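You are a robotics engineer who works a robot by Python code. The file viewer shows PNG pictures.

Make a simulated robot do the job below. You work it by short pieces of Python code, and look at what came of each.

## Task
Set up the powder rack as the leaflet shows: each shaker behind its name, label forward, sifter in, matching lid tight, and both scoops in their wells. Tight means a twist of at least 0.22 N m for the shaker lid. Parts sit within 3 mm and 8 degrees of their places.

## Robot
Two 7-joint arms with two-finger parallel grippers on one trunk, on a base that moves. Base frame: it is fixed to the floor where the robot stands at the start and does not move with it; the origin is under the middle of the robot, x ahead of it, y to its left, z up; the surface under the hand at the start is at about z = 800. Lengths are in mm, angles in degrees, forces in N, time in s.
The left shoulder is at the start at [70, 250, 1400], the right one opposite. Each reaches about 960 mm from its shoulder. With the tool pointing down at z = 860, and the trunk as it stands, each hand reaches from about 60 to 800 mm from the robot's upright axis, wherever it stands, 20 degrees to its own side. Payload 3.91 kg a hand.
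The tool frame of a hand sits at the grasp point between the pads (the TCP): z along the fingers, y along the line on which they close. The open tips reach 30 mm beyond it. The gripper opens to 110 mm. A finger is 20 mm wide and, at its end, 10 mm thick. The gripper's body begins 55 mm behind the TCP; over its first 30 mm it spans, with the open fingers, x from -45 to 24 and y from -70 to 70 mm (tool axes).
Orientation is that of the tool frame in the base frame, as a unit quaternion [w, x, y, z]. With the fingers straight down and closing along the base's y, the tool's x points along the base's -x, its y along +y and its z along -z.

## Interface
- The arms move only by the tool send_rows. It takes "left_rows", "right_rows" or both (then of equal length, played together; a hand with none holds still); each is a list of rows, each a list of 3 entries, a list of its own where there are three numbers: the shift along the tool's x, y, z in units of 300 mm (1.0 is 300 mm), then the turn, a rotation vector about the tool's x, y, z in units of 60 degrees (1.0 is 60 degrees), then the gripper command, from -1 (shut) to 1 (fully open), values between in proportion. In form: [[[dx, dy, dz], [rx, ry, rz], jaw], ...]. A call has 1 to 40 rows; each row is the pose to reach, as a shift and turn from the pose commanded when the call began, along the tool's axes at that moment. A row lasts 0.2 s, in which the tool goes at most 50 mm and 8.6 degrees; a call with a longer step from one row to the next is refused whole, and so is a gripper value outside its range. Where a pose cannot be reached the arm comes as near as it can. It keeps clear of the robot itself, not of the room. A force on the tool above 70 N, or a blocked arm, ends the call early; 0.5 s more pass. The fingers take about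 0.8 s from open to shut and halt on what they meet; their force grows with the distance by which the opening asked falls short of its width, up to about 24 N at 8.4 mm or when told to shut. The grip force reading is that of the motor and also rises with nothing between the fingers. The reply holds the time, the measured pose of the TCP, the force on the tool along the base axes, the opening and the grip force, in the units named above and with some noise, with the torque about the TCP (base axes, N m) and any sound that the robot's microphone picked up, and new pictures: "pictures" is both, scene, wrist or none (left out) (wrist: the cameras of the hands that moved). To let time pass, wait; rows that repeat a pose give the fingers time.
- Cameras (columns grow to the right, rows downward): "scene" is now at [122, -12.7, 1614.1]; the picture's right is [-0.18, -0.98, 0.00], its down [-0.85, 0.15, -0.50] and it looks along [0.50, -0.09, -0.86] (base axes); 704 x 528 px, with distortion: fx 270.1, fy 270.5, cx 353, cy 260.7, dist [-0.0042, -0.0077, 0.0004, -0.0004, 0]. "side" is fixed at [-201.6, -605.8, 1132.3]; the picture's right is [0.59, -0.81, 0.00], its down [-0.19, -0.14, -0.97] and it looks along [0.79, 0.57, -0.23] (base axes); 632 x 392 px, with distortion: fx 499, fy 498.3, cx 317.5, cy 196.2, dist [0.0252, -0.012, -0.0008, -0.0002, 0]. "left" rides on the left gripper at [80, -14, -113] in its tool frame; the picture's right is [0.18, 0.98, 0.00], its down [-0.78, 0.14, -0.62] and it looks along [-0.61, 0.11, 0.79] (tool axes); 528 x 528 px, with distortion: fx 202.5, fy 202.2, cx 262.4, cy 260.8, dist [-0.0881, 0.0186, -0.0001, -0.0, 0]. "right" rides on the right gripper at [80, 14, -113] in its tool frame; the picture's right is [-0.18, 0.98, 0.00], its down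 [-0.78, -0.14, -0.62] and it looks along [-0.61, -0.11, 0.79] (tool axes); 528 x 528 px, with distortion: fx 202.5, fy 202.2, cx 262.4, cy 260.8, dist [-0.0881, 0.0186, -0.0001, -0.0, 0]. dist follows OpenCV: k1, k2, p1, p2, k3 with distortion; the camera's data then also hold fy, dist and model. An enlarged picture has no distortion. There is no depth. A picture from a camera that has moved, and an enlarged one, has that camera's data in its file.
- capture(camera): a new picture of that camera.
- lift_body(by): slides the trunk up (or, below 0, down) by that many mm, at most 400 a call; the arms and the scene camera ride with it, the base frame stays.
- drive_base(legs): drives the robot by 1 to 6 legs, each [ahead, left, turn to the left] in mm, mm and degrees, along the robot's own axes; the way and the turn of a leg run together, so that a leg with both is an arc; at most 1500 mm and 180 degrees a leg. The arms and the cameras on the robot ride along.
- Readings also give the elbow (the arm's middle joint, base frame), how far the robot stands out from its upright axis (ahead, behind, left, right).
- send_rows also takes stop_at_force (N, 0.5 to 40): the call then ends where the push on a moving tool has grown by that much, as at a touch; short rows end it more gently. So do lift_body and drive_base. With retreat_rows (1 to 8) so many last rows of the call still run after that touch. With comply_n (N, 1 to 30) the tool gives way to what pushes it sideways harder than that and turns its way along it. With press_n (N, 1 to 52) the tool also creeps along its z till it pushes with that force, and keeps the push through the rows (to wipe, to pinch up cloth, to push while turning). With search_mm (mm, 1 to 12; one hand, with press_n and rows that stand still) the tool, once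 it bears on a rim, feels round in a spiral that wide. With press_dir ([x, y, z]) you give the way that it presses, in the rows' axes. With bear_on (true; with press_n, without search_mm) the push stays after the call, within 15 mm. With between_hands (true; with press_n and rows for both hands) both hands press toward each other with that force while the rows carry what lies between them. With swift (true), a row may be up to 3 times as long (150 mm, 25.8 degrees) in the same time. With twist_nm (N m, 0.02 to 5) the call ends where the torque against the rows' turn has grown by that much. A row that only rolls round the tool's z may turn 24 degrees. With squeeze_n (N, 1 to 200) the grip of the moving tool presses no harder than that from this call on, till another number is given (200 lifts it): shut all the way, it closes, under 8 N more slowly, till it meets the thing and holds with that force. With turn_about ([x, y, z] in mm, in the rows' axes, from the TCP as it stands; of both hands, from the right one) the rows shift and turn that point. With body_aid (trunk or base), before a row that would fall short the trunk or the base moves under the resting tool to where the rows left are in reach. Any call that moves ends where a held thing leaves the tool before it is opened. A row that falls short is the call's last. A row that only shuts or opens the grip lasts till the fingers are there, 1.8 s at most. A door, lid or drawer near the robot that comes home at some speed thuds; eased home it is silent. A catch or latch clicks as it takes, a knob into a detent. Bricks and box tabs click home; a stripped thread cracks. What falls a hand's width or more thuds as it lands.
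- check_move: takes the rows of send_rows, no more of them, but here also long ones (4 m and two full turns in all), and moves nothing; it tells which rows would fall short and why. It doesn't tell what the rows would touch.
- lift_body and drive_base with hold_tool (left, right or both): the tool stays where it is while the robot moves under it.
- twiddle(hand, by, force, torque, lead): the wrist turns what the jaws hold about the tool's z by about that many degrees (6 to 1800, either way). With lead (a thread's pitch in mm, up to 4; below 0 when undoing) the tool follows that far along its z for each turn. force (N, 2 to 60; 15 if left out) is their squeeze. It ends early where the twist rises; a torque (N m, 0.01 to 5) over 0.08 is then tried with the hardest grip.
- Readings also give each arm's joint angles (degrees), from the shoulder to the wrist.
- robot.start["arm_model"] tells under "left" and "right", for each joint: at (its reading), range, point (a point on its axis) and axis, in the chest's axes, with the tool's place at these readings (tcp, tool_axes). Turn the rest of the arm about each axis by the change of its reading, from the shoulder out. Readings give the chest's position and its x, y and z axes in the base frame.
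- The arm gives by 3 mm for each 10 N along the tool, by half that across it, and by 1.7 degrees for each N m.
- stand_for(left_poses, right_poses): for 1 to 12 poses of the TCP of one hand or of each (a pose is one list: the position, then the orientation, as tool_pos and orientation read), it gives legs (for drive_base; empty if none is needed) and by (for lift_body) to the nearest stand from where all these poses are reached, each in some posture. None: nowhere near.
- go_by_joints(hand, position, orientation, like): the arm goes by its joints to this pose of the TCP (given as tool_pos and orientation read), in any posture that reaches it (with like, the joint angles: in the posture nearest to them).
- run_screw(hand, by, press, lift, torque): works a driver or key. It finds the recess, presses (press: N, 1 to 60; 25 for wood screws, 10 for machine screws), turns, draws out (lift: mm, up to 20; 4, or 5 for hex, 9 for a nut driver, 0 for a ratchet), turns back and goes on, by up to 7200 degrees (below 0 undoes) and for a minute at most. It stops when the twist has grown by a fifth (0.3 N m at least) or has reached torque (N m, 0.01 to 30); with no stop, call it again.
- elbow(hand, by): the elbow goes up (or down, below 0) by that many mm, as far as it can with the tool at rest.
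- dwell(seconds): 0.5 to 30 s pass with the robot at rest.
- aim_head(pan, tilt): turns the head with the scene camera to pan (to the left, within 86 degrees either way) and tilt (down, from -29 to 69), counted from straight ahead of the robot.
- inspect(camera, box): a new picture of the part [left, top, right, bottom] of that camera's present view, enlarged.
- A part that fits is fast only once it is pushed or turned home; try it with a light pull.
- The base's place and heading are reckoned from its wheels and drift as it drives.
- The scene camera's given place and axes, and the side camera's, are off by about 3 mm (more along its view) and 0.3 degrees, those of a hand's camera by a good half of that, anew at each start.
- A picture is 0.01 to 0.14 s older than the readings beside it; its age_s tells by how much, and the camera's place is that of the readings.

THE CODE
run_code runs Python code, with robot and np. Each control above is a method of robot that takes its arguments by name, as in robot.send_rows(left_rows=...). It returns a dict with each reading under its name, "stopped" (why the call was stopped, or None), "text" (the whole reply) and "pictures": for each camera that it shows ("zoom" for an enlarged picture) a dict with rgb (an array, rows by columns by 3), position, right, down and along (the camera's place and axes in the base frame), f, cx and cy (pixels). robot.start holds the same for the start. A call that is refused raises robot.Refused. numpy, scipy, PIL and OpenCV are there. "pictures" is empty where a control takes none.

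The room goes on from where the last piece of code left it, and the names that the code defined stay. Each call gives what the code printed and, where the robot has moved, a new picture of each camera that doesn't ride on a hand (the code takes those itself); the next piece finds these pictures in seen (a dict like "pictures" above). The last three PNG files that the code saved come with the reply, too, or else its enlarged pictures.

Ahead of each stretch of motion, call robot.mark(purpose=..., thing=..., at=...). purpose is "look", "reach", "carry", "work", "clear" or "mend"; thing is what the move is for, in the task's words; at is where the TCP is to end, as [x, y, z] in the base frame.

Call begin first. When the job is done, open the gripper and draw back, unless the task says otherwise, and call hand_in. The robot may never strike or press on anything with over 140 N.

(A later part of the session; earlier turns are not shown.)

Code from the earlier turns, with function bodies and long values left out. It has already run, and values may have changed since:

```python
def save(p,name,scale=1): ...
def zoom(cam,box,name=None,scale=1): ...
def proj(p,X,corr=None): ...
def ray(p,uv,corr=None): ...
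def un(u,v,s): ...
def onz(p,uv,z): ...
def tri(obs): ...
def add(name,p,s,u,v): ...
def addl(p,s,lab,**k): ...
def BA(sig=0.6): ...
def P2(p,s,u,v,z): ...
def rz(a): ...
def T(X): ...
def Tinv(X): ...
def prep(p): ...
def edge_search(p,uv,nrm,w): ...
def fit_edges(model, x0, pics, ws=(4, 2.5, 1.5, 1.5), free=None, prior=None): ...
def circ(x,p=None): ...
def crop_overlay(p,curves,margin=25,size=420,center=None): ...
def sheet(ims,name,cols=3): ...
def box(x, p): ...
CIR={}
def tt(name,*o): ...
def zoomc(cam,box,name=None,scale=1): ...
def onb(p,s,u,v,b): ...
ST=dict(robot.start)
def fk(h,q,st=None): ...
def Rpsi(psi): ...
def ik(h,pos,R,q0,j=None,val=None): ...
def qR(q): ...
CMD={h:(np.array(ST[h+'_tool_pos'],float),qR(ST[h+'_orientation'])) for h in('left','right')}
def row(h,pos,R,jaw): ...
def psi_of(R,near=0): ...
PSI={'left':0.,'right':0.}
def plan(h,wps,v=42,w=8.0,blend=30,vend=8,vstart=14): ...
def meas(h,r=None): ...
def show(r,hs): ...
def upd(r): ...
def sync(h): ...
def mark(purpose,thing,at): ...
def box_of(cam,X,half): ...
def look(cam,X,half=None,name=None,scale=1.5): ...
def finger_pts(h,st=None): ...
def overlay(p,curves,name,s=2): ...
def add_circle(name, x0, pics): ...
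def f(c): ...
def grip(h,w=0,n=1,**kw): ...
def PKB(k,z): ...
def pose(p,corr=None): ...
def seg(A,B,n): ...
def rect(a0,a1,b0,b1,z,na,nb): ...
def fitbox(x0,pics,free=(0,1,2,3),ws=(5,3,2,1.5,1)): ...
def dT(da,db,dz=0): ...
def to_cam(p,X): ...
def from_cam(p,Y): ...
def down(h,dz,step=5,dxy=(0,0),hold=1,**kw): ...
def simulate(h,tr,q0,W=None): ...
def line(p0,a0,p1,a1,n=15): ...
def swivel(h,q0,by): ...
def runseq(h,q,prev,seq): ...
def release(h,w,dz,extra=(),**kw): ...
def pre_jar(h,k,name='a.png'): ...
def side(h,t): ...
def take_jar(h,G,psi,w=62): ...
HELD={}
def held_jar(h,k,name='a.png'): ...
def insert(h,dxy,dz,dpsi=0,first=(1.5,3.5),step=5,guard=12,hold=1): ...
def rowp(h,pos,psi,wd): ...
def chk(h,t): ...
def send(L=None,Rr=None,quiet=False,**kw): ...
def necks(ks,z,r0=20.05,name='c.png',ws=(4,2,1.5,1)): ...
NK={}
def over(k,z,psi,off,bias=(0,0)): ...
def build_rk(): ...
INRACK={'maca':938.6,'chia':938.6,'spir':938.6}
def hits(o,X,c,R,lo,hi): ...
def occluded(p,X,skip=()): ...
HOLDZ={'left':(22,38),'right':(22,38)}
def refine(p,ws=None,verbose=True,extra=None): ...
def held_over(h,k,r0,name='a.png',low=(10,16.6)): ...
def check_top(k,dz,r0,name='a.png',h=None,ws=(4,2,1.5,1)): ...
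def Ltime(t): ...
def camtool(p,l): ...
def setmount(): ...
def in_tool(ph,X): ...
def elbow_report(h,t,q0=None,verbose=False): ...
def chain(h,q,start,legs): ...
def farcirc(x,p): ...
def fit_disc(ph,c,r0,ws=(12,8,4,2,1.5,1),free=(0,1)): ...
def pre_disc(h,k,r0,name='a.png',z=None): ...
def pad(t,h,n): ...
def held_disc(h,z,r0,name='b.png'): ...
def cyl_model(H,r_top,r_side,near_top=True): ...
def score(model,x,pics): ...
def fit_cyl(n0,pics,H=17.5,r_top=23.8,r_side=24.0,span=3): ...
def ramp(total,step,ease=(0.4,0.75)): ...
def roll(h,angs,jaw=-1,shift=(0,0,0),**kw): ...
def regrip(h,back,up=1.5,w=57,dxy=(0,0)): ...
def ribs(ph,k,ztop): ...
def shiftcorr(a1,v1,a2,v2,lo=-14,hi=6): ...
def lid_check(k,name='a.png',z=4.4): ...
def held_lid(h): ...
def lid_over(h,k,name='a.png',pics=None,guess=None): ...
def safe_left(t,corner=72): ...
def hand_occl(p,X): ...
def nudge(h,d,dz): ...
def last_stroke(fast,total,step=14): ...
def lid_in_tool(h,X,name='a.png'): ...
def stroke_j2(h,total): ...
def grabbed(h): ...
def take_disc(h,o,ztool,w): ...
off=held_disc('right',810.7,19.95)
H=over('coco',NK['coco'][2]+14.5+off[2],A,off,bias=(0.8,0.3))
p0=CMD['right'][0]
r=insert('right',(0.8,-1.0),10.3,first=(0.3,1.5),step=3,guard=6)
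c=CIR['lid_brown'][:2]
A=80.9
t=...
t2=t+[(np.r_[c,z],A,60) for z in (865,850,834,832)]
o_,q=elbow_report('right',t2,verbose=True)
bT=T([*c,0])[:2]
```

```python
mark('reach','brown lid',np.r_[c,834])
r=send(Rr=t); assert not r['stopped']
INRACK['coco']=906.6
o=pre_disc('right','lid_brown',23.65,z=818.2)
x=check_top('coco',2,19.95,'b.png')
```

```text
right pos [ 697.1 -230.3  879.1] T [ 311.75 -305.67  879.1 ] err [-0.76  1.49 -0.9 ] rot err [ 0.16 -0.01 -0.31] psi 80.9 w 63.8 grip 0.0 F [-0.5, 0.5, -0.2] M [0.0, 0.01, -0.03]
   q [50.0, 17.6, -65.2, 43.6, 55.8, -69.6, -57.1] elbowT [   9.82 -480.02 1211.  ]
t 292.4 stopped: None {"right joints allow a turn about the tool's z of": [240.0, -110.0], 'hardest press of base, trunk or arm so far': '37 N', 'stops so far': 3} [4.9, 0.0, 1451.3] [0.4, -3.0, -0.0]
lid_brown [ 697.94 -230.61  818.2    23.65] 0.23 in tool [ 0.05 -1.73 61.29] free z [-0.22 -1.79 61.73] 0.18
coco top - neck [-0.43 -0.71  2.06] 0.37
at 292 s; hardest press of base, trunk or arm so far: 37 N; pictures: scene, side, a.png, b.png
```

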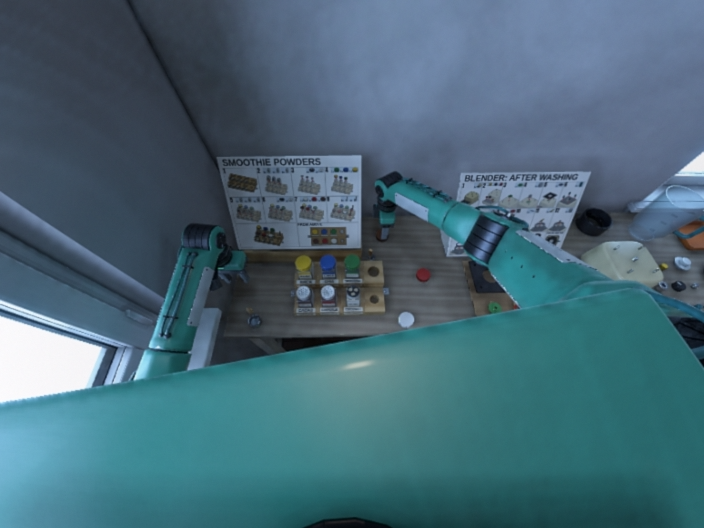

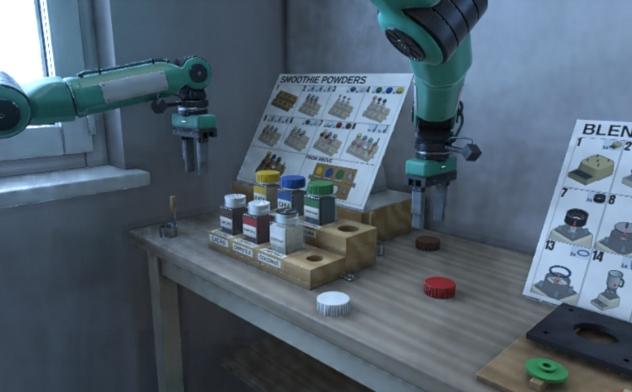

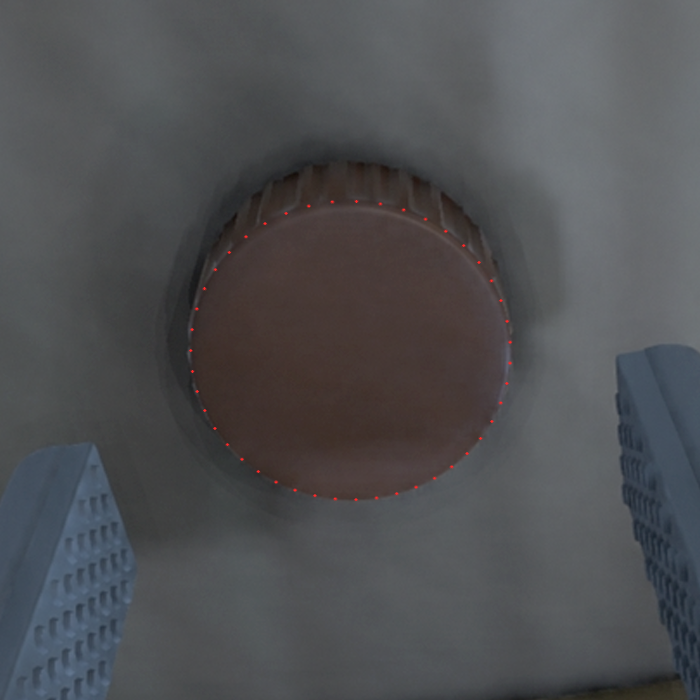

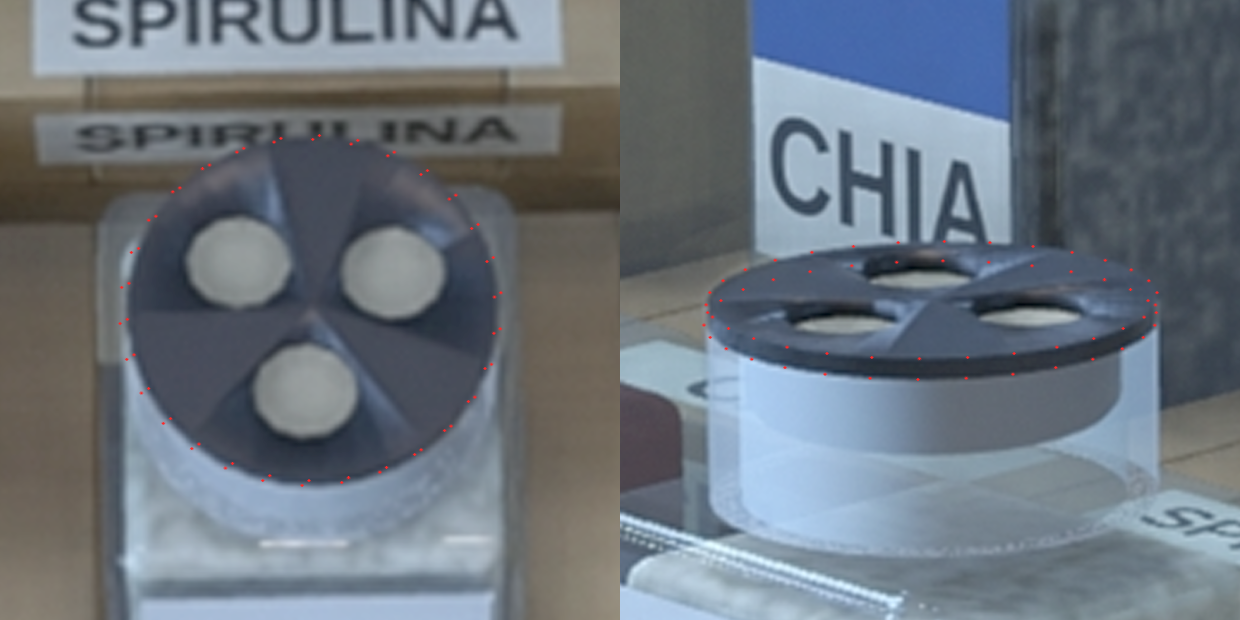

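```python
NK['coco']=NK['coco']+dT(-0.35,-0.6); NK['cacao']=NK['cacao']+dT(0.03,-0.2); NK['chip']=NK['chip']+dT(-0.15,-0.1)
def held_lid2(h):
    p,R=meas(h); ph=look(h,[p[0],p[1],818.2],70)
    x,m=fit_disc(ph,[p[0],p[1],818.2],23.65); x2,m2=fit_disc(ph,x[:3],23.65,ws=(2,2,2),free=(0,1,2))
    X=0.3*x[:3]+0.7*x2[:3] if abs(x[2]-x2[2])<2.5 else x[:3]
    off=in_tool(ph,X); print('lid in tool',in_tool(ph,x[:3]),round(m,2),in_tool(ph,x2[:3]),round(m2,2)); HELD[h]=(to_cam(ph,X),off,ph,x2); return off
r=take_disc('right',np.array([-0.2,-1.75,61.4]),16,60); assert 45<r['right_width']<49
HOLDZ['right']=(14,36); off=held_lid2('right')
A0=212; H=over('cacao',NK['cacao'][2]+25+off[2],A0,off); p0=CMD['right'][0]
t=plan('right',[(np.r_[p0[:2],935],88,0),(Tinv([45,-305,970]),148,0),(np.r_[H[:2],970],A0,0),(H,A0,0)],blend=[45,60,14])
print(len(t),[(T(p).round(0).tolist(),round(a)) for p,a,w in t])
assert chk('right',t); o_,q_=elbow_report('right',t,verbose=True); assert o_['j2']>-3
mark('carry','brown lid',H-[0,0,14.6])
r=send(Rr=t); assert not r['stopped']
tt_=[(CMD['right'][0]-[0,0,17],a,0) for a in np.arange(A0,-61,-7.5)]
for by in (0,40,60,80):
    q2=swivel('right',ST['right_joint angles'],by); s2=simulate('right',tt_,q2); print(by,q2.round(0),[(round(a),qq.round(0).tolist()) for (p,a,w),(qq,e) in list(zip(tt_,s2))[-5::2]])
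```

```text
right pos [ 699.5 -231.1  834. ] T [ 314.24 -306.08  834.  ] err [-0.12  0.77 -0.6 ] rot err [-0.17 -0.15 -0.07] psi 80.9 w 46.7 grip 24.4 F [0.0, 0.9, 0.0] M [0.04, 0.03, 0.0]
   q [49.9, 11.0, -64.3, 28.6, 56.0, -63.0, -64.1] elbowT [   9.16 -436.07 1201.7 ]
t 295.8 stopped: None {"right joints allow a turn about the tool's z of": [240.0, -110.0], 'hardest press of base, trunk or arm so far': '37 N', 'stops so far': 3} [5.0, 0.3, 1451.3] [0.4, -3.0, -0.0]
lid in tool [-1.35 -0.29 16.86] 0.45 [-0.11  0.17 15.4 ] 0.33
21 [([314.0, -307.0, 851.0], 82), ([314.0, -307.0, 880.0], 84), ([308.0, -307.0, 919.0], 88), ([277.0, -307.0, 939.0], 96), ([242.0, -306.0, 944.0], 104), ([206.0, -306.0, 949.0], 112), ([170.0, -306.0, 954.0], 120), ([135.0, -306.0, 958.0], 128), ([99.0, -305.0, 963.0], 136), ([71.0, -298.0, 967.0], 144), ([53.0, -281.0, 969.0], 152), ([45.0, -255.0, 970.0], 160), ([44.0, -222.0, 970.0], 168), ([44.0, -189.0, 970.0], 176), ([43.0, -156.0, 970.0], 184), ([43.0, -123.0, 970.0], 192), ([43.0, -91.0, 970.0], 199), ([42.0, -65.0, 970.0], 205), ([42.0, -45.0, 969.0], 210), ([42.0, -38.0, 955.0], 212), ([42.0, -38.0, 946.0], 212)]
check right every row is in reach
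right {'maxb': -399, 'minz': 1207, 'j6': -84, 'j7': (-133, -61), 'j2': 7, 'corner': 99, 'end': array([  16., -399., 1213.]), 'q': array([  53.,    7.,  -92.,   82.,   54.,  -80., -133.])}
right pos [471.8  78.6 944.9] T [ 40.43 -36.29 944.9 ] err [-1.39  1.6  -0.73] rot err [-0.14  0.08 -0.06] psi 212.0 w 46.7 grip 23.7 F [-0.3, 0.0, 0.0] M [0.01, -0.02, 0.0]
   q [53.9, 6.6, -92.9, 82.6, 54.8, -79.6, -131.7] elbowT [  17.74 -400.46 1216.  ]
t 300.9 stopped: None {"right joints allow a turn about the tool's z of": [240.0, -50.0], 'hardest press of base, trunk or arm so far': '37 N', 'stops so far': 3} [5.7, 0.7, 1452.3] [0.4, -3.0, -0.0]
0 [  54.    7.  -93.   83.   55.  -80. -132.] [(-28, [18.0, -8.0, -43.0, 80.0, 6.0, -99.0, 72.0]), (-43, [16.0, -11.0, -39.0, 80.0, 2.0, -99.0, 84.0]), (-58, [14.0, -13.0, -36.0, 80.0, -2.0, -99.0, 96.0])]
40 [  61.    6. -103.   83.   62.  -73. -127.] [(-28, [27.0, -1.0, -57.0, 80.0, 23.0, -95.0, 85.0]), (-43, [25.0, -2.0, -54.0, 80.0, 19.0, -96.0, 97.0]), (-58, [23.0, -4.0, -51.0, 80.0, 15.0, -97.0, 109.0])]
60 [  65.    5. -107.   83.   66.  -69. -126.] [(-28, [33.0, 2.0, -65.0, 80.0, 30.0, -92.0, 91.0]), (-43, [30.0, 1.0, -62.0, 80.0, 27.0, -94.0, 103.0]), (-58, [28.0, -0.0, -59.0, 80.0, 24.0, -95.0, 116.0])]
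80 [  68.    3. -112.   83.   69.  -66. -124.] [(-28, [38.0, 4.0, -73.0, 80.0, 38.0, -89.0, 96.0]), (-43, [36.0, 4.0, -70.0, 80.0, 35.0, -90.0, 109.0]), (-58, [34.0, 3.0, -67.0, 80.0, 32.0, -92.0, 122.0])]
at 301 s; hardest press of base, trunk or arm so far: 37 N; pictures: scene, side, 599_zoom.png
```

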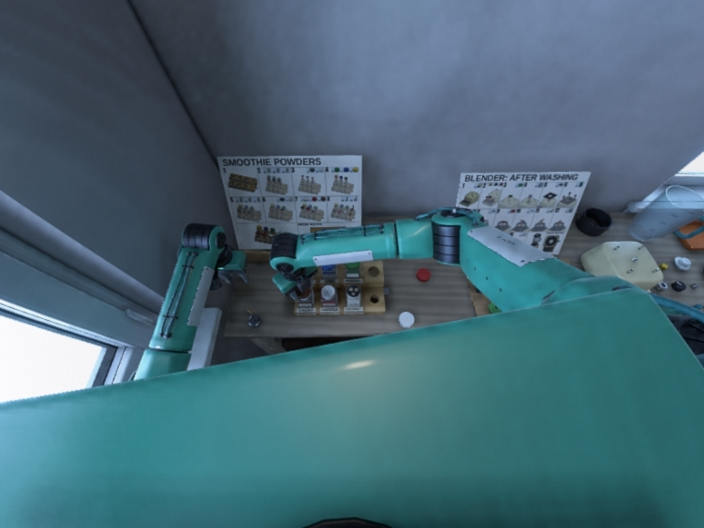

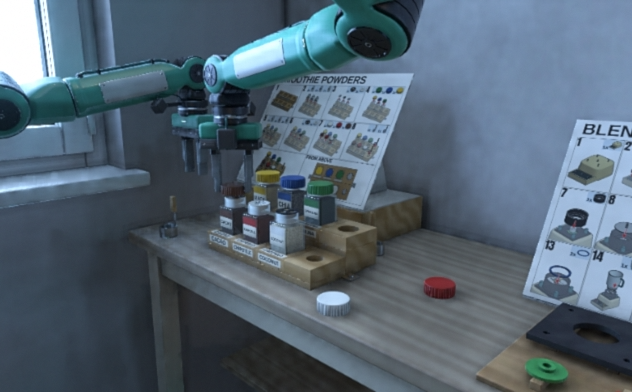

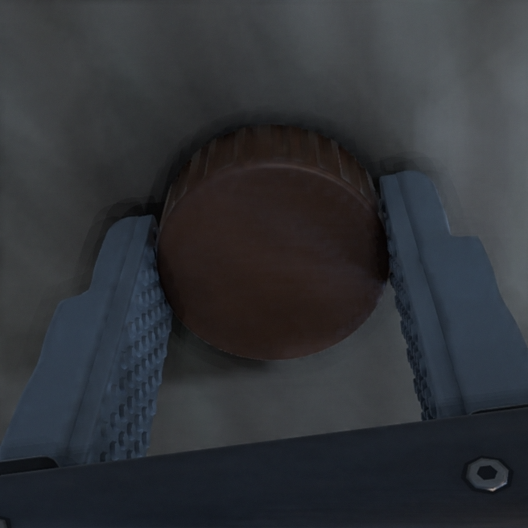

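```python
r=robot.elbow(hand='right',by=70); upd(r); show(r,['right'])
stroke_j2('right',262)
ph,ps,pd,xa=lid_over('right','cacao')
```

```text
right pos [471.9  79.1 945.1] T [ 40.45 -35.78 945.1 ] err [-1.29  2.1  -0.53] rot err [-0.14  0.08 -0.2 ] psi 212.0 w 46.7 grip 24.2 F [0.1, 0.0, -0.3] M [-0.01, -0.02, 0.05]
   q [65.5, 4.4, -108.3, 82.7, 66.6, -68.6, -125.2] elbowT [  56.1  -378.22 1281.3 ]
t 301.9 stopped: None {'hardest press of base, trunk or arm so far': '37 N', 'stops so far': 3} [5.3, 2.3, 1452.2] [0.4, -3.0, -0.0]
stroke: j2 min 2.1 j6 min -95.5 j7 max 109.7 elbow end [ -89. -384. 1118.]
refine right [-0.84 -1.12 -0.08 -0.1   0.04  0.04] n 92 inl 87 med 0.13
refine scene [ 0.36 -0.03 -0.3  -0.   -0.    0.01] n 293 inl 280 med 0.29
refine side [ 0.1   0.1   0.09  0.    0.   -0.  ] n 79 inl 77 med 0.2
by hand cam alone [-2.15  0.11 23.42]
fixed cams [-1.19  0.98 24.6 ] 0.48 [62, 106]
all cams [-1.3   0.78 24.67] 0.52 in tool [ 0.59  0.09 14.59]
at 302 s; hardest press of base, trunk or arm so far: 37 N; pictures: scene, side, a.png
```

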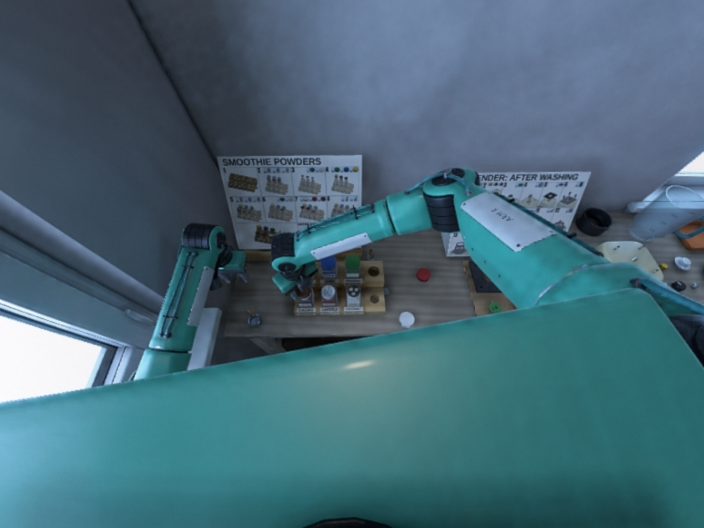

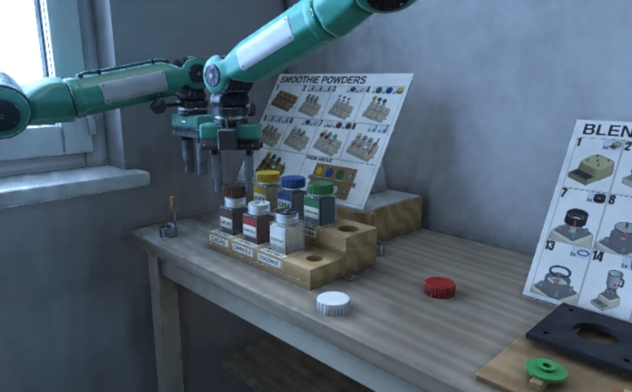

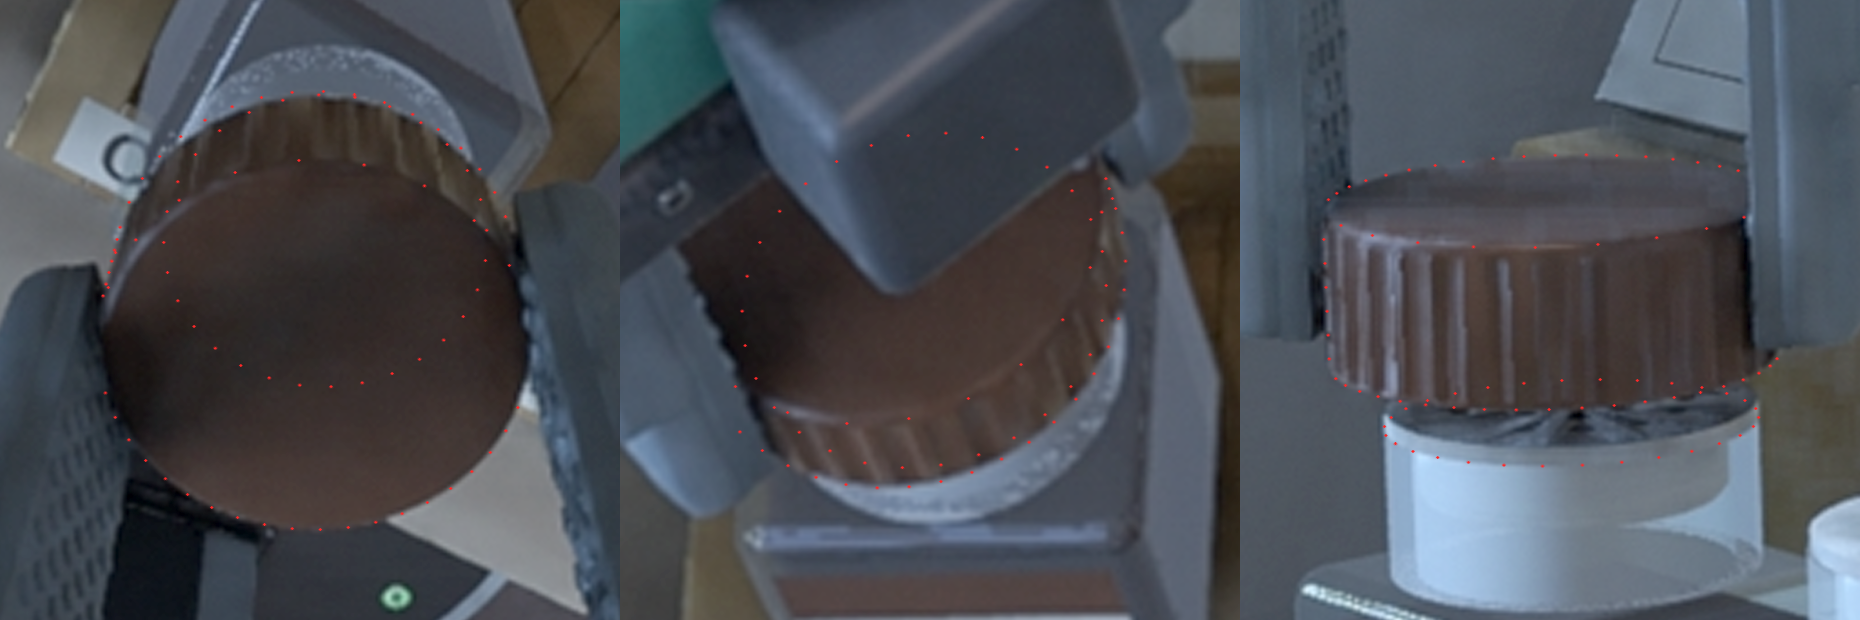

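```python
HELD['right']=(to_cam(ph,xa),in_tool(ph,xa),ph,xa)
r=nudge('right',(1.0,-0.8),3.6)
ph,ps,pd,xa=lid_over('right','cacao')
```

```text
right pos [475.2  76.2 941.6] T [ 44.17 -38.12 941.6 ] err [ 1.14  0.15 -0.43] rot err [-0.14  0.08 -0.2 ] psi 212.0 w 46.7 grip 23.9 F [-0.4, 0.4, -0.3] M [-0.02, 0.01, 0.0]
   q [65.2, 4.5, -108.3, 82.2, 66.4, -68.3, -125.6] elbowT [  55.76 -377.97 1276.7 ]
t 302.8 stopped: None {"right joints allow a turn about the tool's z of": [340.0, -50.0], 'hardest press of base, trunk or arm so far': '37 N', 'stops so far': 3} [5.2, 2.1, 1452.3] [0.4, -3.0, -0.0]
refine right [-0.19 -0.02  0.07 -0.07  0.01  0.11] n 86 inl 82 med 0.11
refine scene [ 0.33 -0.09 -0.22 -0.   -0.    0.  ] n 287 inl 280 med 0.34
refine side [ 0.1   0.1   0.08  0.    0.   -0.  ] n 79 inl 77 med 0.22
by hand cam alone [ 0.04 -0.56 21.03]
fixed cams [ 0.1  -0.36 21.16] 0.51 [56, 111]
all cams [ 0.06 -0.45 21.16] 0.58 in tool [ 0.67  0.02 14.46]
at 303 s; hardest press of base, trunk or arm so far: 37 N; pictures: scene, side, a.png
```

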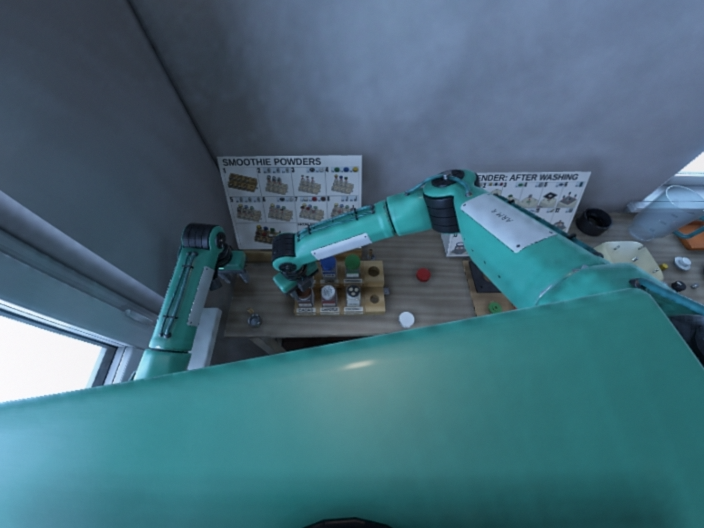

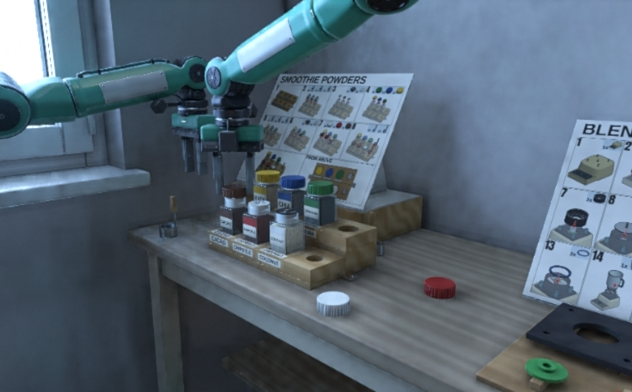

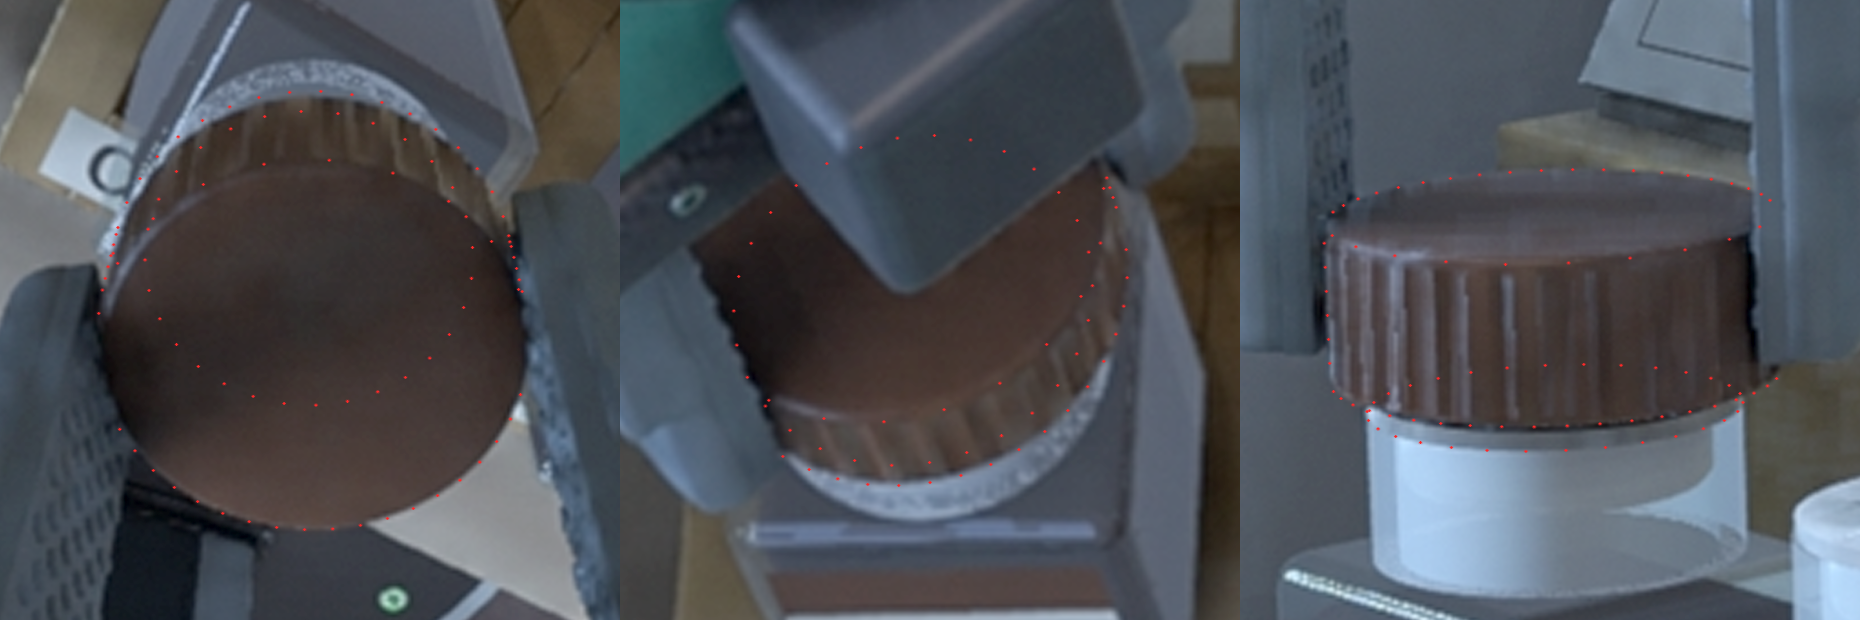

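```python
r=insert('right',(-0.15,0.3),10.6,first=(0.8,2.5),step=2.8,guard=7)
ph,ps,pd,xa=lid_over('right','cacao')
```

```text
right pos [473.8  78.3 931. ] T [ 42.45 -36.27 931.  ] err [-0.15  1.93 -0.43] rot err [-0.03  0.11 -0.2 ] psi 212.0 w 46.7 grip 24.4 F [0.7, 1.2, -0.3] M [0.06, -0.04, -0.01]
   q [64.3, 4.2, -108.7, 80.9, 65.8, -67.5, -126.0] elbowT [  46.85 -378.59 1273.4 ]
t 304.2 stopped: None {"right joints allow a turn about the tool's z of": [340.0, -50.0], 'hardest press of base, trunk or arm so far': '37 N', 'stops so far': 3} [5.4, 2.2, 1452.3] [0.4, -3.0, -0.0]
refine right [ 0.98 -1.88 -0.49 -0.06 -0.02  0.02] n 70 inl 69 med 0.16
refine scene [ 0.36 -0.06 -0.33 -0.01 -0.    0.01] n 292 inl 286 med 0.3
refine side [ 0.11  0.1   0.09  0.    0.   -0.  ] n 79 inl 78 med 0.21
by hand cam alone [ 2.04 -0.35 10.38]
fixed cams [-0.02 -0.51 10.51] 0.52 [59, 102]
all cams [ 1.15 -0.49 10.11] 0.69 in tool [-0.17 -0.38 14.85]
at 304 s; hardest press of base, trunk or arm so far: 37 N; pictures: scene, side, a.png
```

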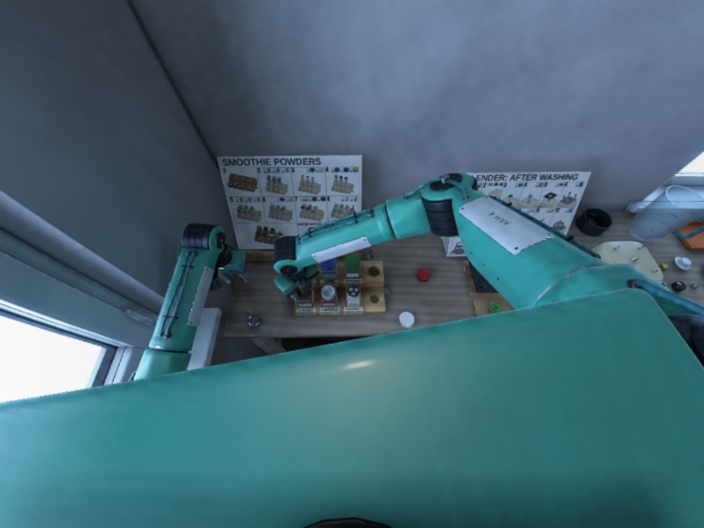

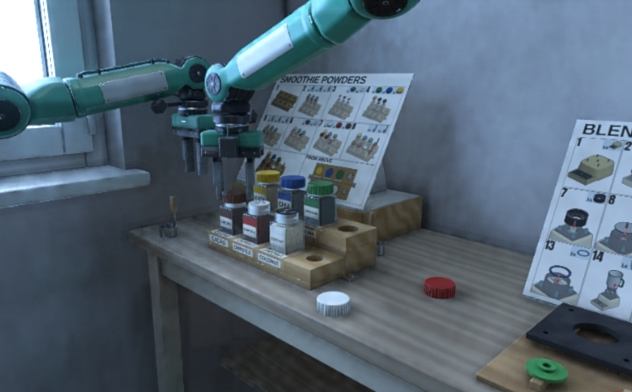

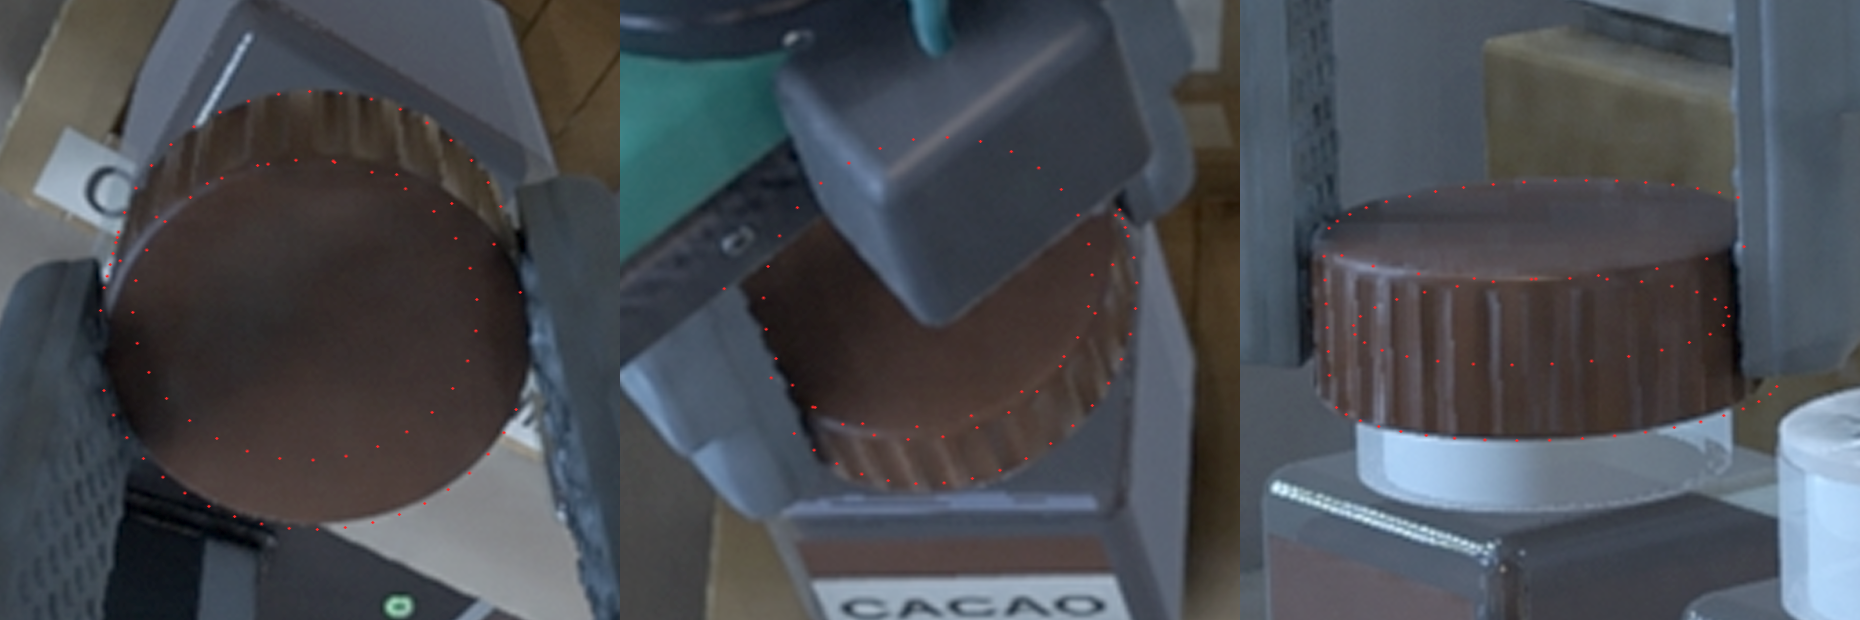

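```python
mark('work','brown lid',CMD['right'][0]-[0,0,6])
assert stroke_j2('right',262)>-2
TOT=0; a0=PSI['right']
r=roll('right',ramp(262,14),press_n=5,twist_nm=0.28); TOT+=a0-PSI['right']; print('total',TOT)
ph,ps,pd,xa=lid_over('right','cacao')
```

```text
stroke: j2 min 1.6 j6 min -93.9 j7 max 108.4 elbow end [ -95. -382. 1114.]
right pos [474.6  78.1 928.4] T [ 43.27 -36.34 928.4 ] err [0. 0. 0.] rot err [ 0.16 -0.2  -0.  ] psi -49.8 w 46.7 grip 24.1 F [2.3, 1.4, 4.4] M [0.09, -0.06, 0.01]
   q [26.2, -1.1, -56.2, 80.5, 20.9, -95.9, 105.7] elbowT [-123.83 -370.17 1099.4 ]
t 308.8 stopped: None {"right joints allow a turn about the tool's z of": [60.0, -310.0], 'hardest press of base, trunk or arm so far': '37 N', 'stops so far': 3} [3.9, 0.5, 1450.9] [0.4, -3.0, -0.0]
turned 261.8
total 261.798384398503
refine right [ 0.05 -1.65 -0.89 -0.13 -0.03  1.57] n 182 inl 176 med 0.22
refine scene [ 0.23 -0.03 -0.06 -0.01 -0.01  0.02] n 177 inl 173 med 0.28
refine side [ 0.1   0.09  0.09  0.    0.   -0.  ] n 79 inl 77 med 0.21
by hand cam alone [-0.2   0.26  7.76]
fixed cams [-0.44 -0.15  8.4 ] 0.47 [50, 87]
all cams [-0.17  0.13  8.24] 0.56 in tool [ 0.48  0.01 14.11]
at 309 s; hardest press of base, trunk or arm so far: 37 N; pictures: scene, side, a.png
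```

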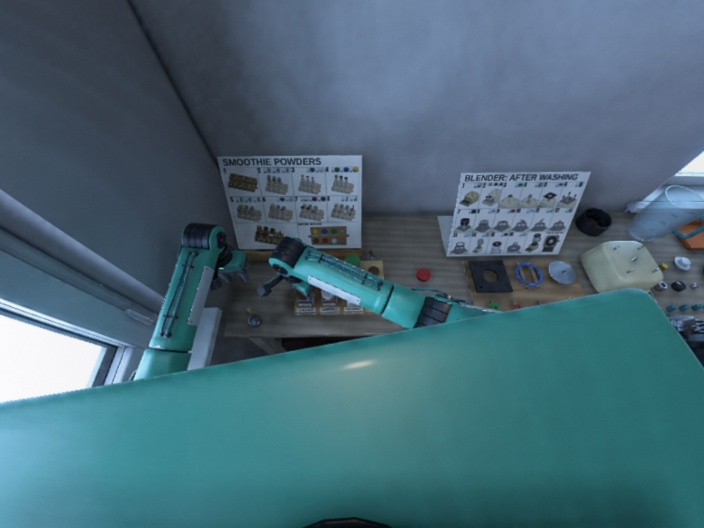

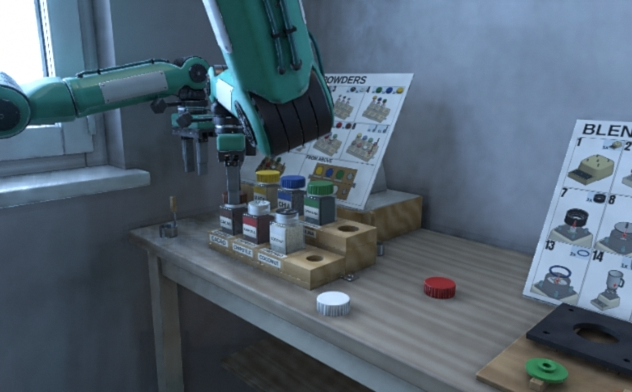

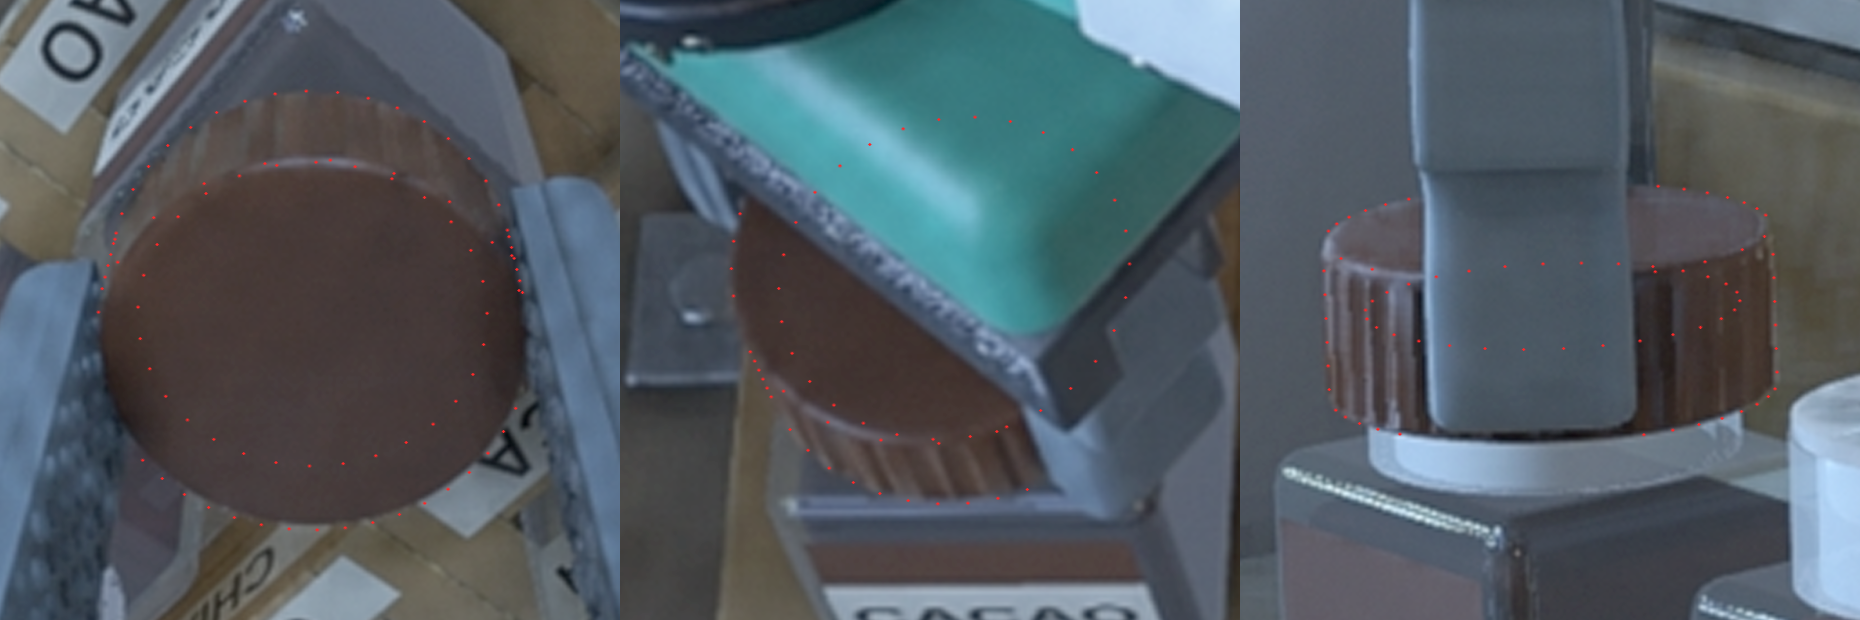

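```python
r=regrip('right',235-PSI['right'],up=2.8); a0=PSI['right']
assert stroke_j2('right',260)>-2
r=roll('right',ramp(260,16),press_n=5,twist_nm=0.28); TOT+=a0-PSI['right']; print('total',TOT)
ph,ps,pd,xa=lid_over('right','cacao')
```

```text
right pos [473.8  75.3 927.1] T [ 42.93 -39.23 927.1 ] err [0. 0. 0.] rot err [ 0.05 -0.1   0.  ] psi 234.7 w 46.7 grip 24.2 F [0.6, 0.1, 0.4] M [0.03, -0.02, 0.02]
   q [64.4, 4.1, -109.2, 80.9, 65.6, -66.9, -148.5] elbowT [  50.85 -377.03 1272.4 ]
t 313.1 stopped: None {"right joints allow a turn about the tool's z of": [350.0, -20.0], 'hardest press of base, trunk or arm so far': '37 N', 'stops so far': 3} [5.9, 0.9, 1450.2] [0.4, -3.0, -0.0]
turned -284.5
stroke: j2 min 1.7 j6 min -93.5 j7 max 86.0 elbow end [ -94. -384. 1112.]
right pos [474.9  77.8 926.8] T [ 43.62 -36.59 926.8 ] err [0. 0. 0.] rot err [0.36 0.04 0.  ] psi -25.2 w 46.7 grip 24.3 F [1.0, 2.5, 5.8] M [0.33, 0.04, 0.03]
   q [27.5, -0.2, -57.9, 80.2, 23.2, -94.8, 82.2] elbowT [-116.82 -376.65 1100.8 ]
t 317.1 stopped: None {"right joints allow a turn about the tool's z of": [60.0, -280.0], 'hardest press of base, trunk or arm so far': '37 N', 'stops so far': 3} [3.8, 1.5, 1451.5] [0.4, -3.0, -0.0]
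turned 259.9
total 521.6488966505484
refine right [ 0.22 -2.42 -1.29 -0.26 -0.03  1.61] n 170 inl 161 med 0.28
refine scene [ 0.23 -0.06 -0.01 -0.01 -0.01  0.01] n 179 inl 170 med 0.28
refine side [ 0.11  0.1   0.09  0.    0.   -0.  ] n 79 inl 77 med 0.22
by hand cam alone [1.04 0.11 5.5 ]
fixed cams [-0.23 -0.2   6.35] 0.52 [62, 62]
all cams [-0.47  0.59  6.04] 0.57 in tool [ 2.18  0.18 14.05]
at 317 s; hardest press of base, trunk or arm so far: 37 N; pictures: scene, side, a.png
```

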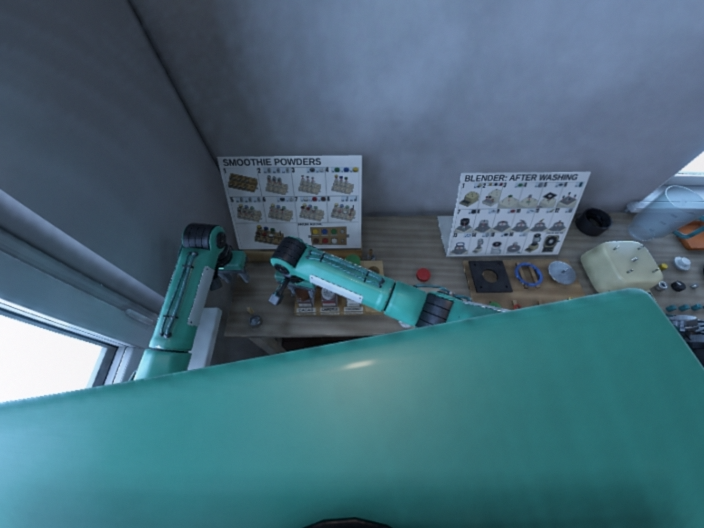

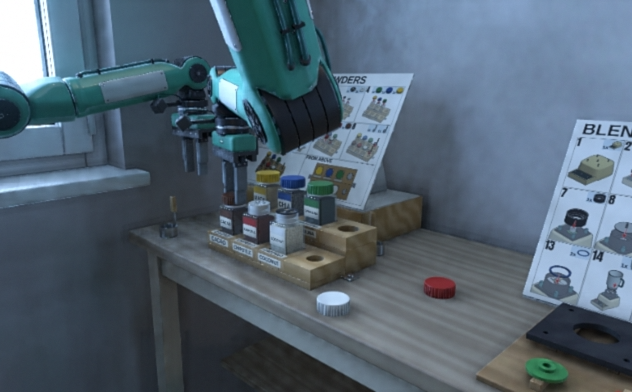

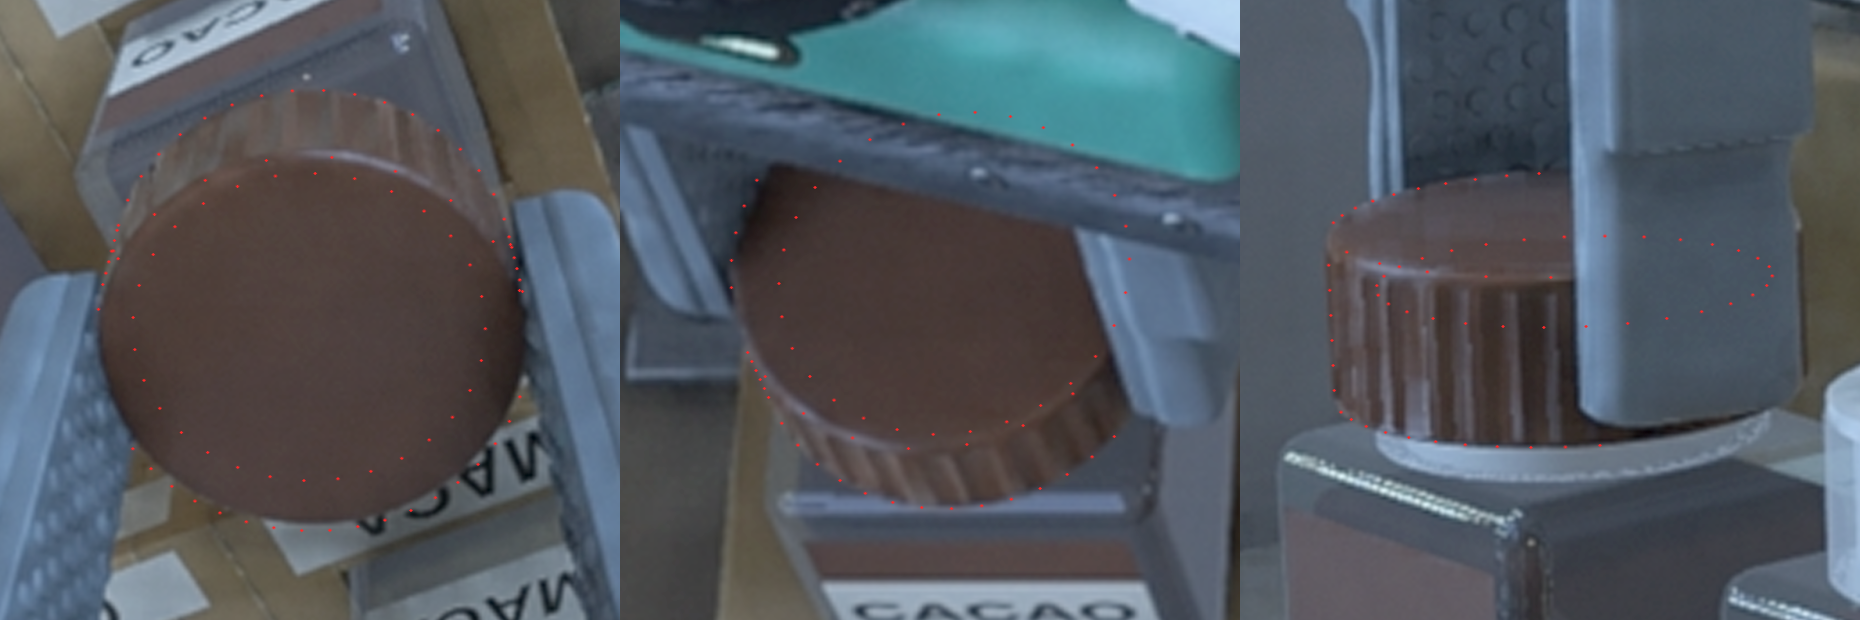

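```python
r=regrip('right',235-PSI['right'],up=2.5,dxy=(-0.7,0.0)); a0=PSI['right']
assert stroke_j2('right',255)>-3
angs=last_stroke(185,255)
r=roll('right',angs,press_n=5,twist_nm=0.32); TOT+=a0-PSI['right']; print('total',TOT)
lid_check('cacao')
```

```text
right pos [473.3  77.2 926.4] T [ 42.13 -37.44 926.4 ] err [0. 0. 0.] rot err [-0.05  0.1   0.  ] psi 234.8 w 46.7 grip 24.2 F [0.7, 0.5, -0.1] M [-0.01, -0.03, 0.01]
   q [62.1, 4.6, -106.4, 80.4, 63.7, -68.8, -150.0] elbowT [  43.51 -386.21 1260.5 ]
t 321.1 stopped: None {"right joints allow a turn about the tool's z of": [330.0, -20.0], 'hardest press of base, trunk or arm so far': '37 N', 'stops so far': 3} [4.9, 1.1, 1452.4] [0.4, -3.0, -0.0]
turned -260.0
stroke: j2 min -0.0 j6 min -94.5 j7 max 77.9 elbow end [-111. -375. 1106.]
right pos [475.2  77.8 925.4] T [ 43.91 -36.54 925.4 ] err [0. 0. 0.] rot err [ 0.38 -0.16 -0.  ] psi 23.1 w 46.7 grip 23.8 F [-0.1, 1.0, 0.0] M [0.02, -0.05, 0.0]
   q [32.4, 2.4, -65.4, 80.1, 30.0, -91.9, 39.6] elbowT [ -86.22 -386.84 1115.7 ]
t 326.7 stopped: stopped in row 21 (right hand): the torque grew by the amount asked; the commanded pose is now the measured one {"right joints allow a turn about the tool's z of": [100.0, -240.0], 'hardest press of base, trunk or arm so far': '37 N', 'stops so far': 3} [4.5, 1.0, 1452.3] [0.4, -3.0, -0.0]
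turned 211.7
total 733.3488051864928
cacao lid top - pocket centre [-1.08 -1.15  4.88] 0.55
at 327 s; hardest press of base, trunk or arm so far: 37 N; pictures: scene, side, a.png
```

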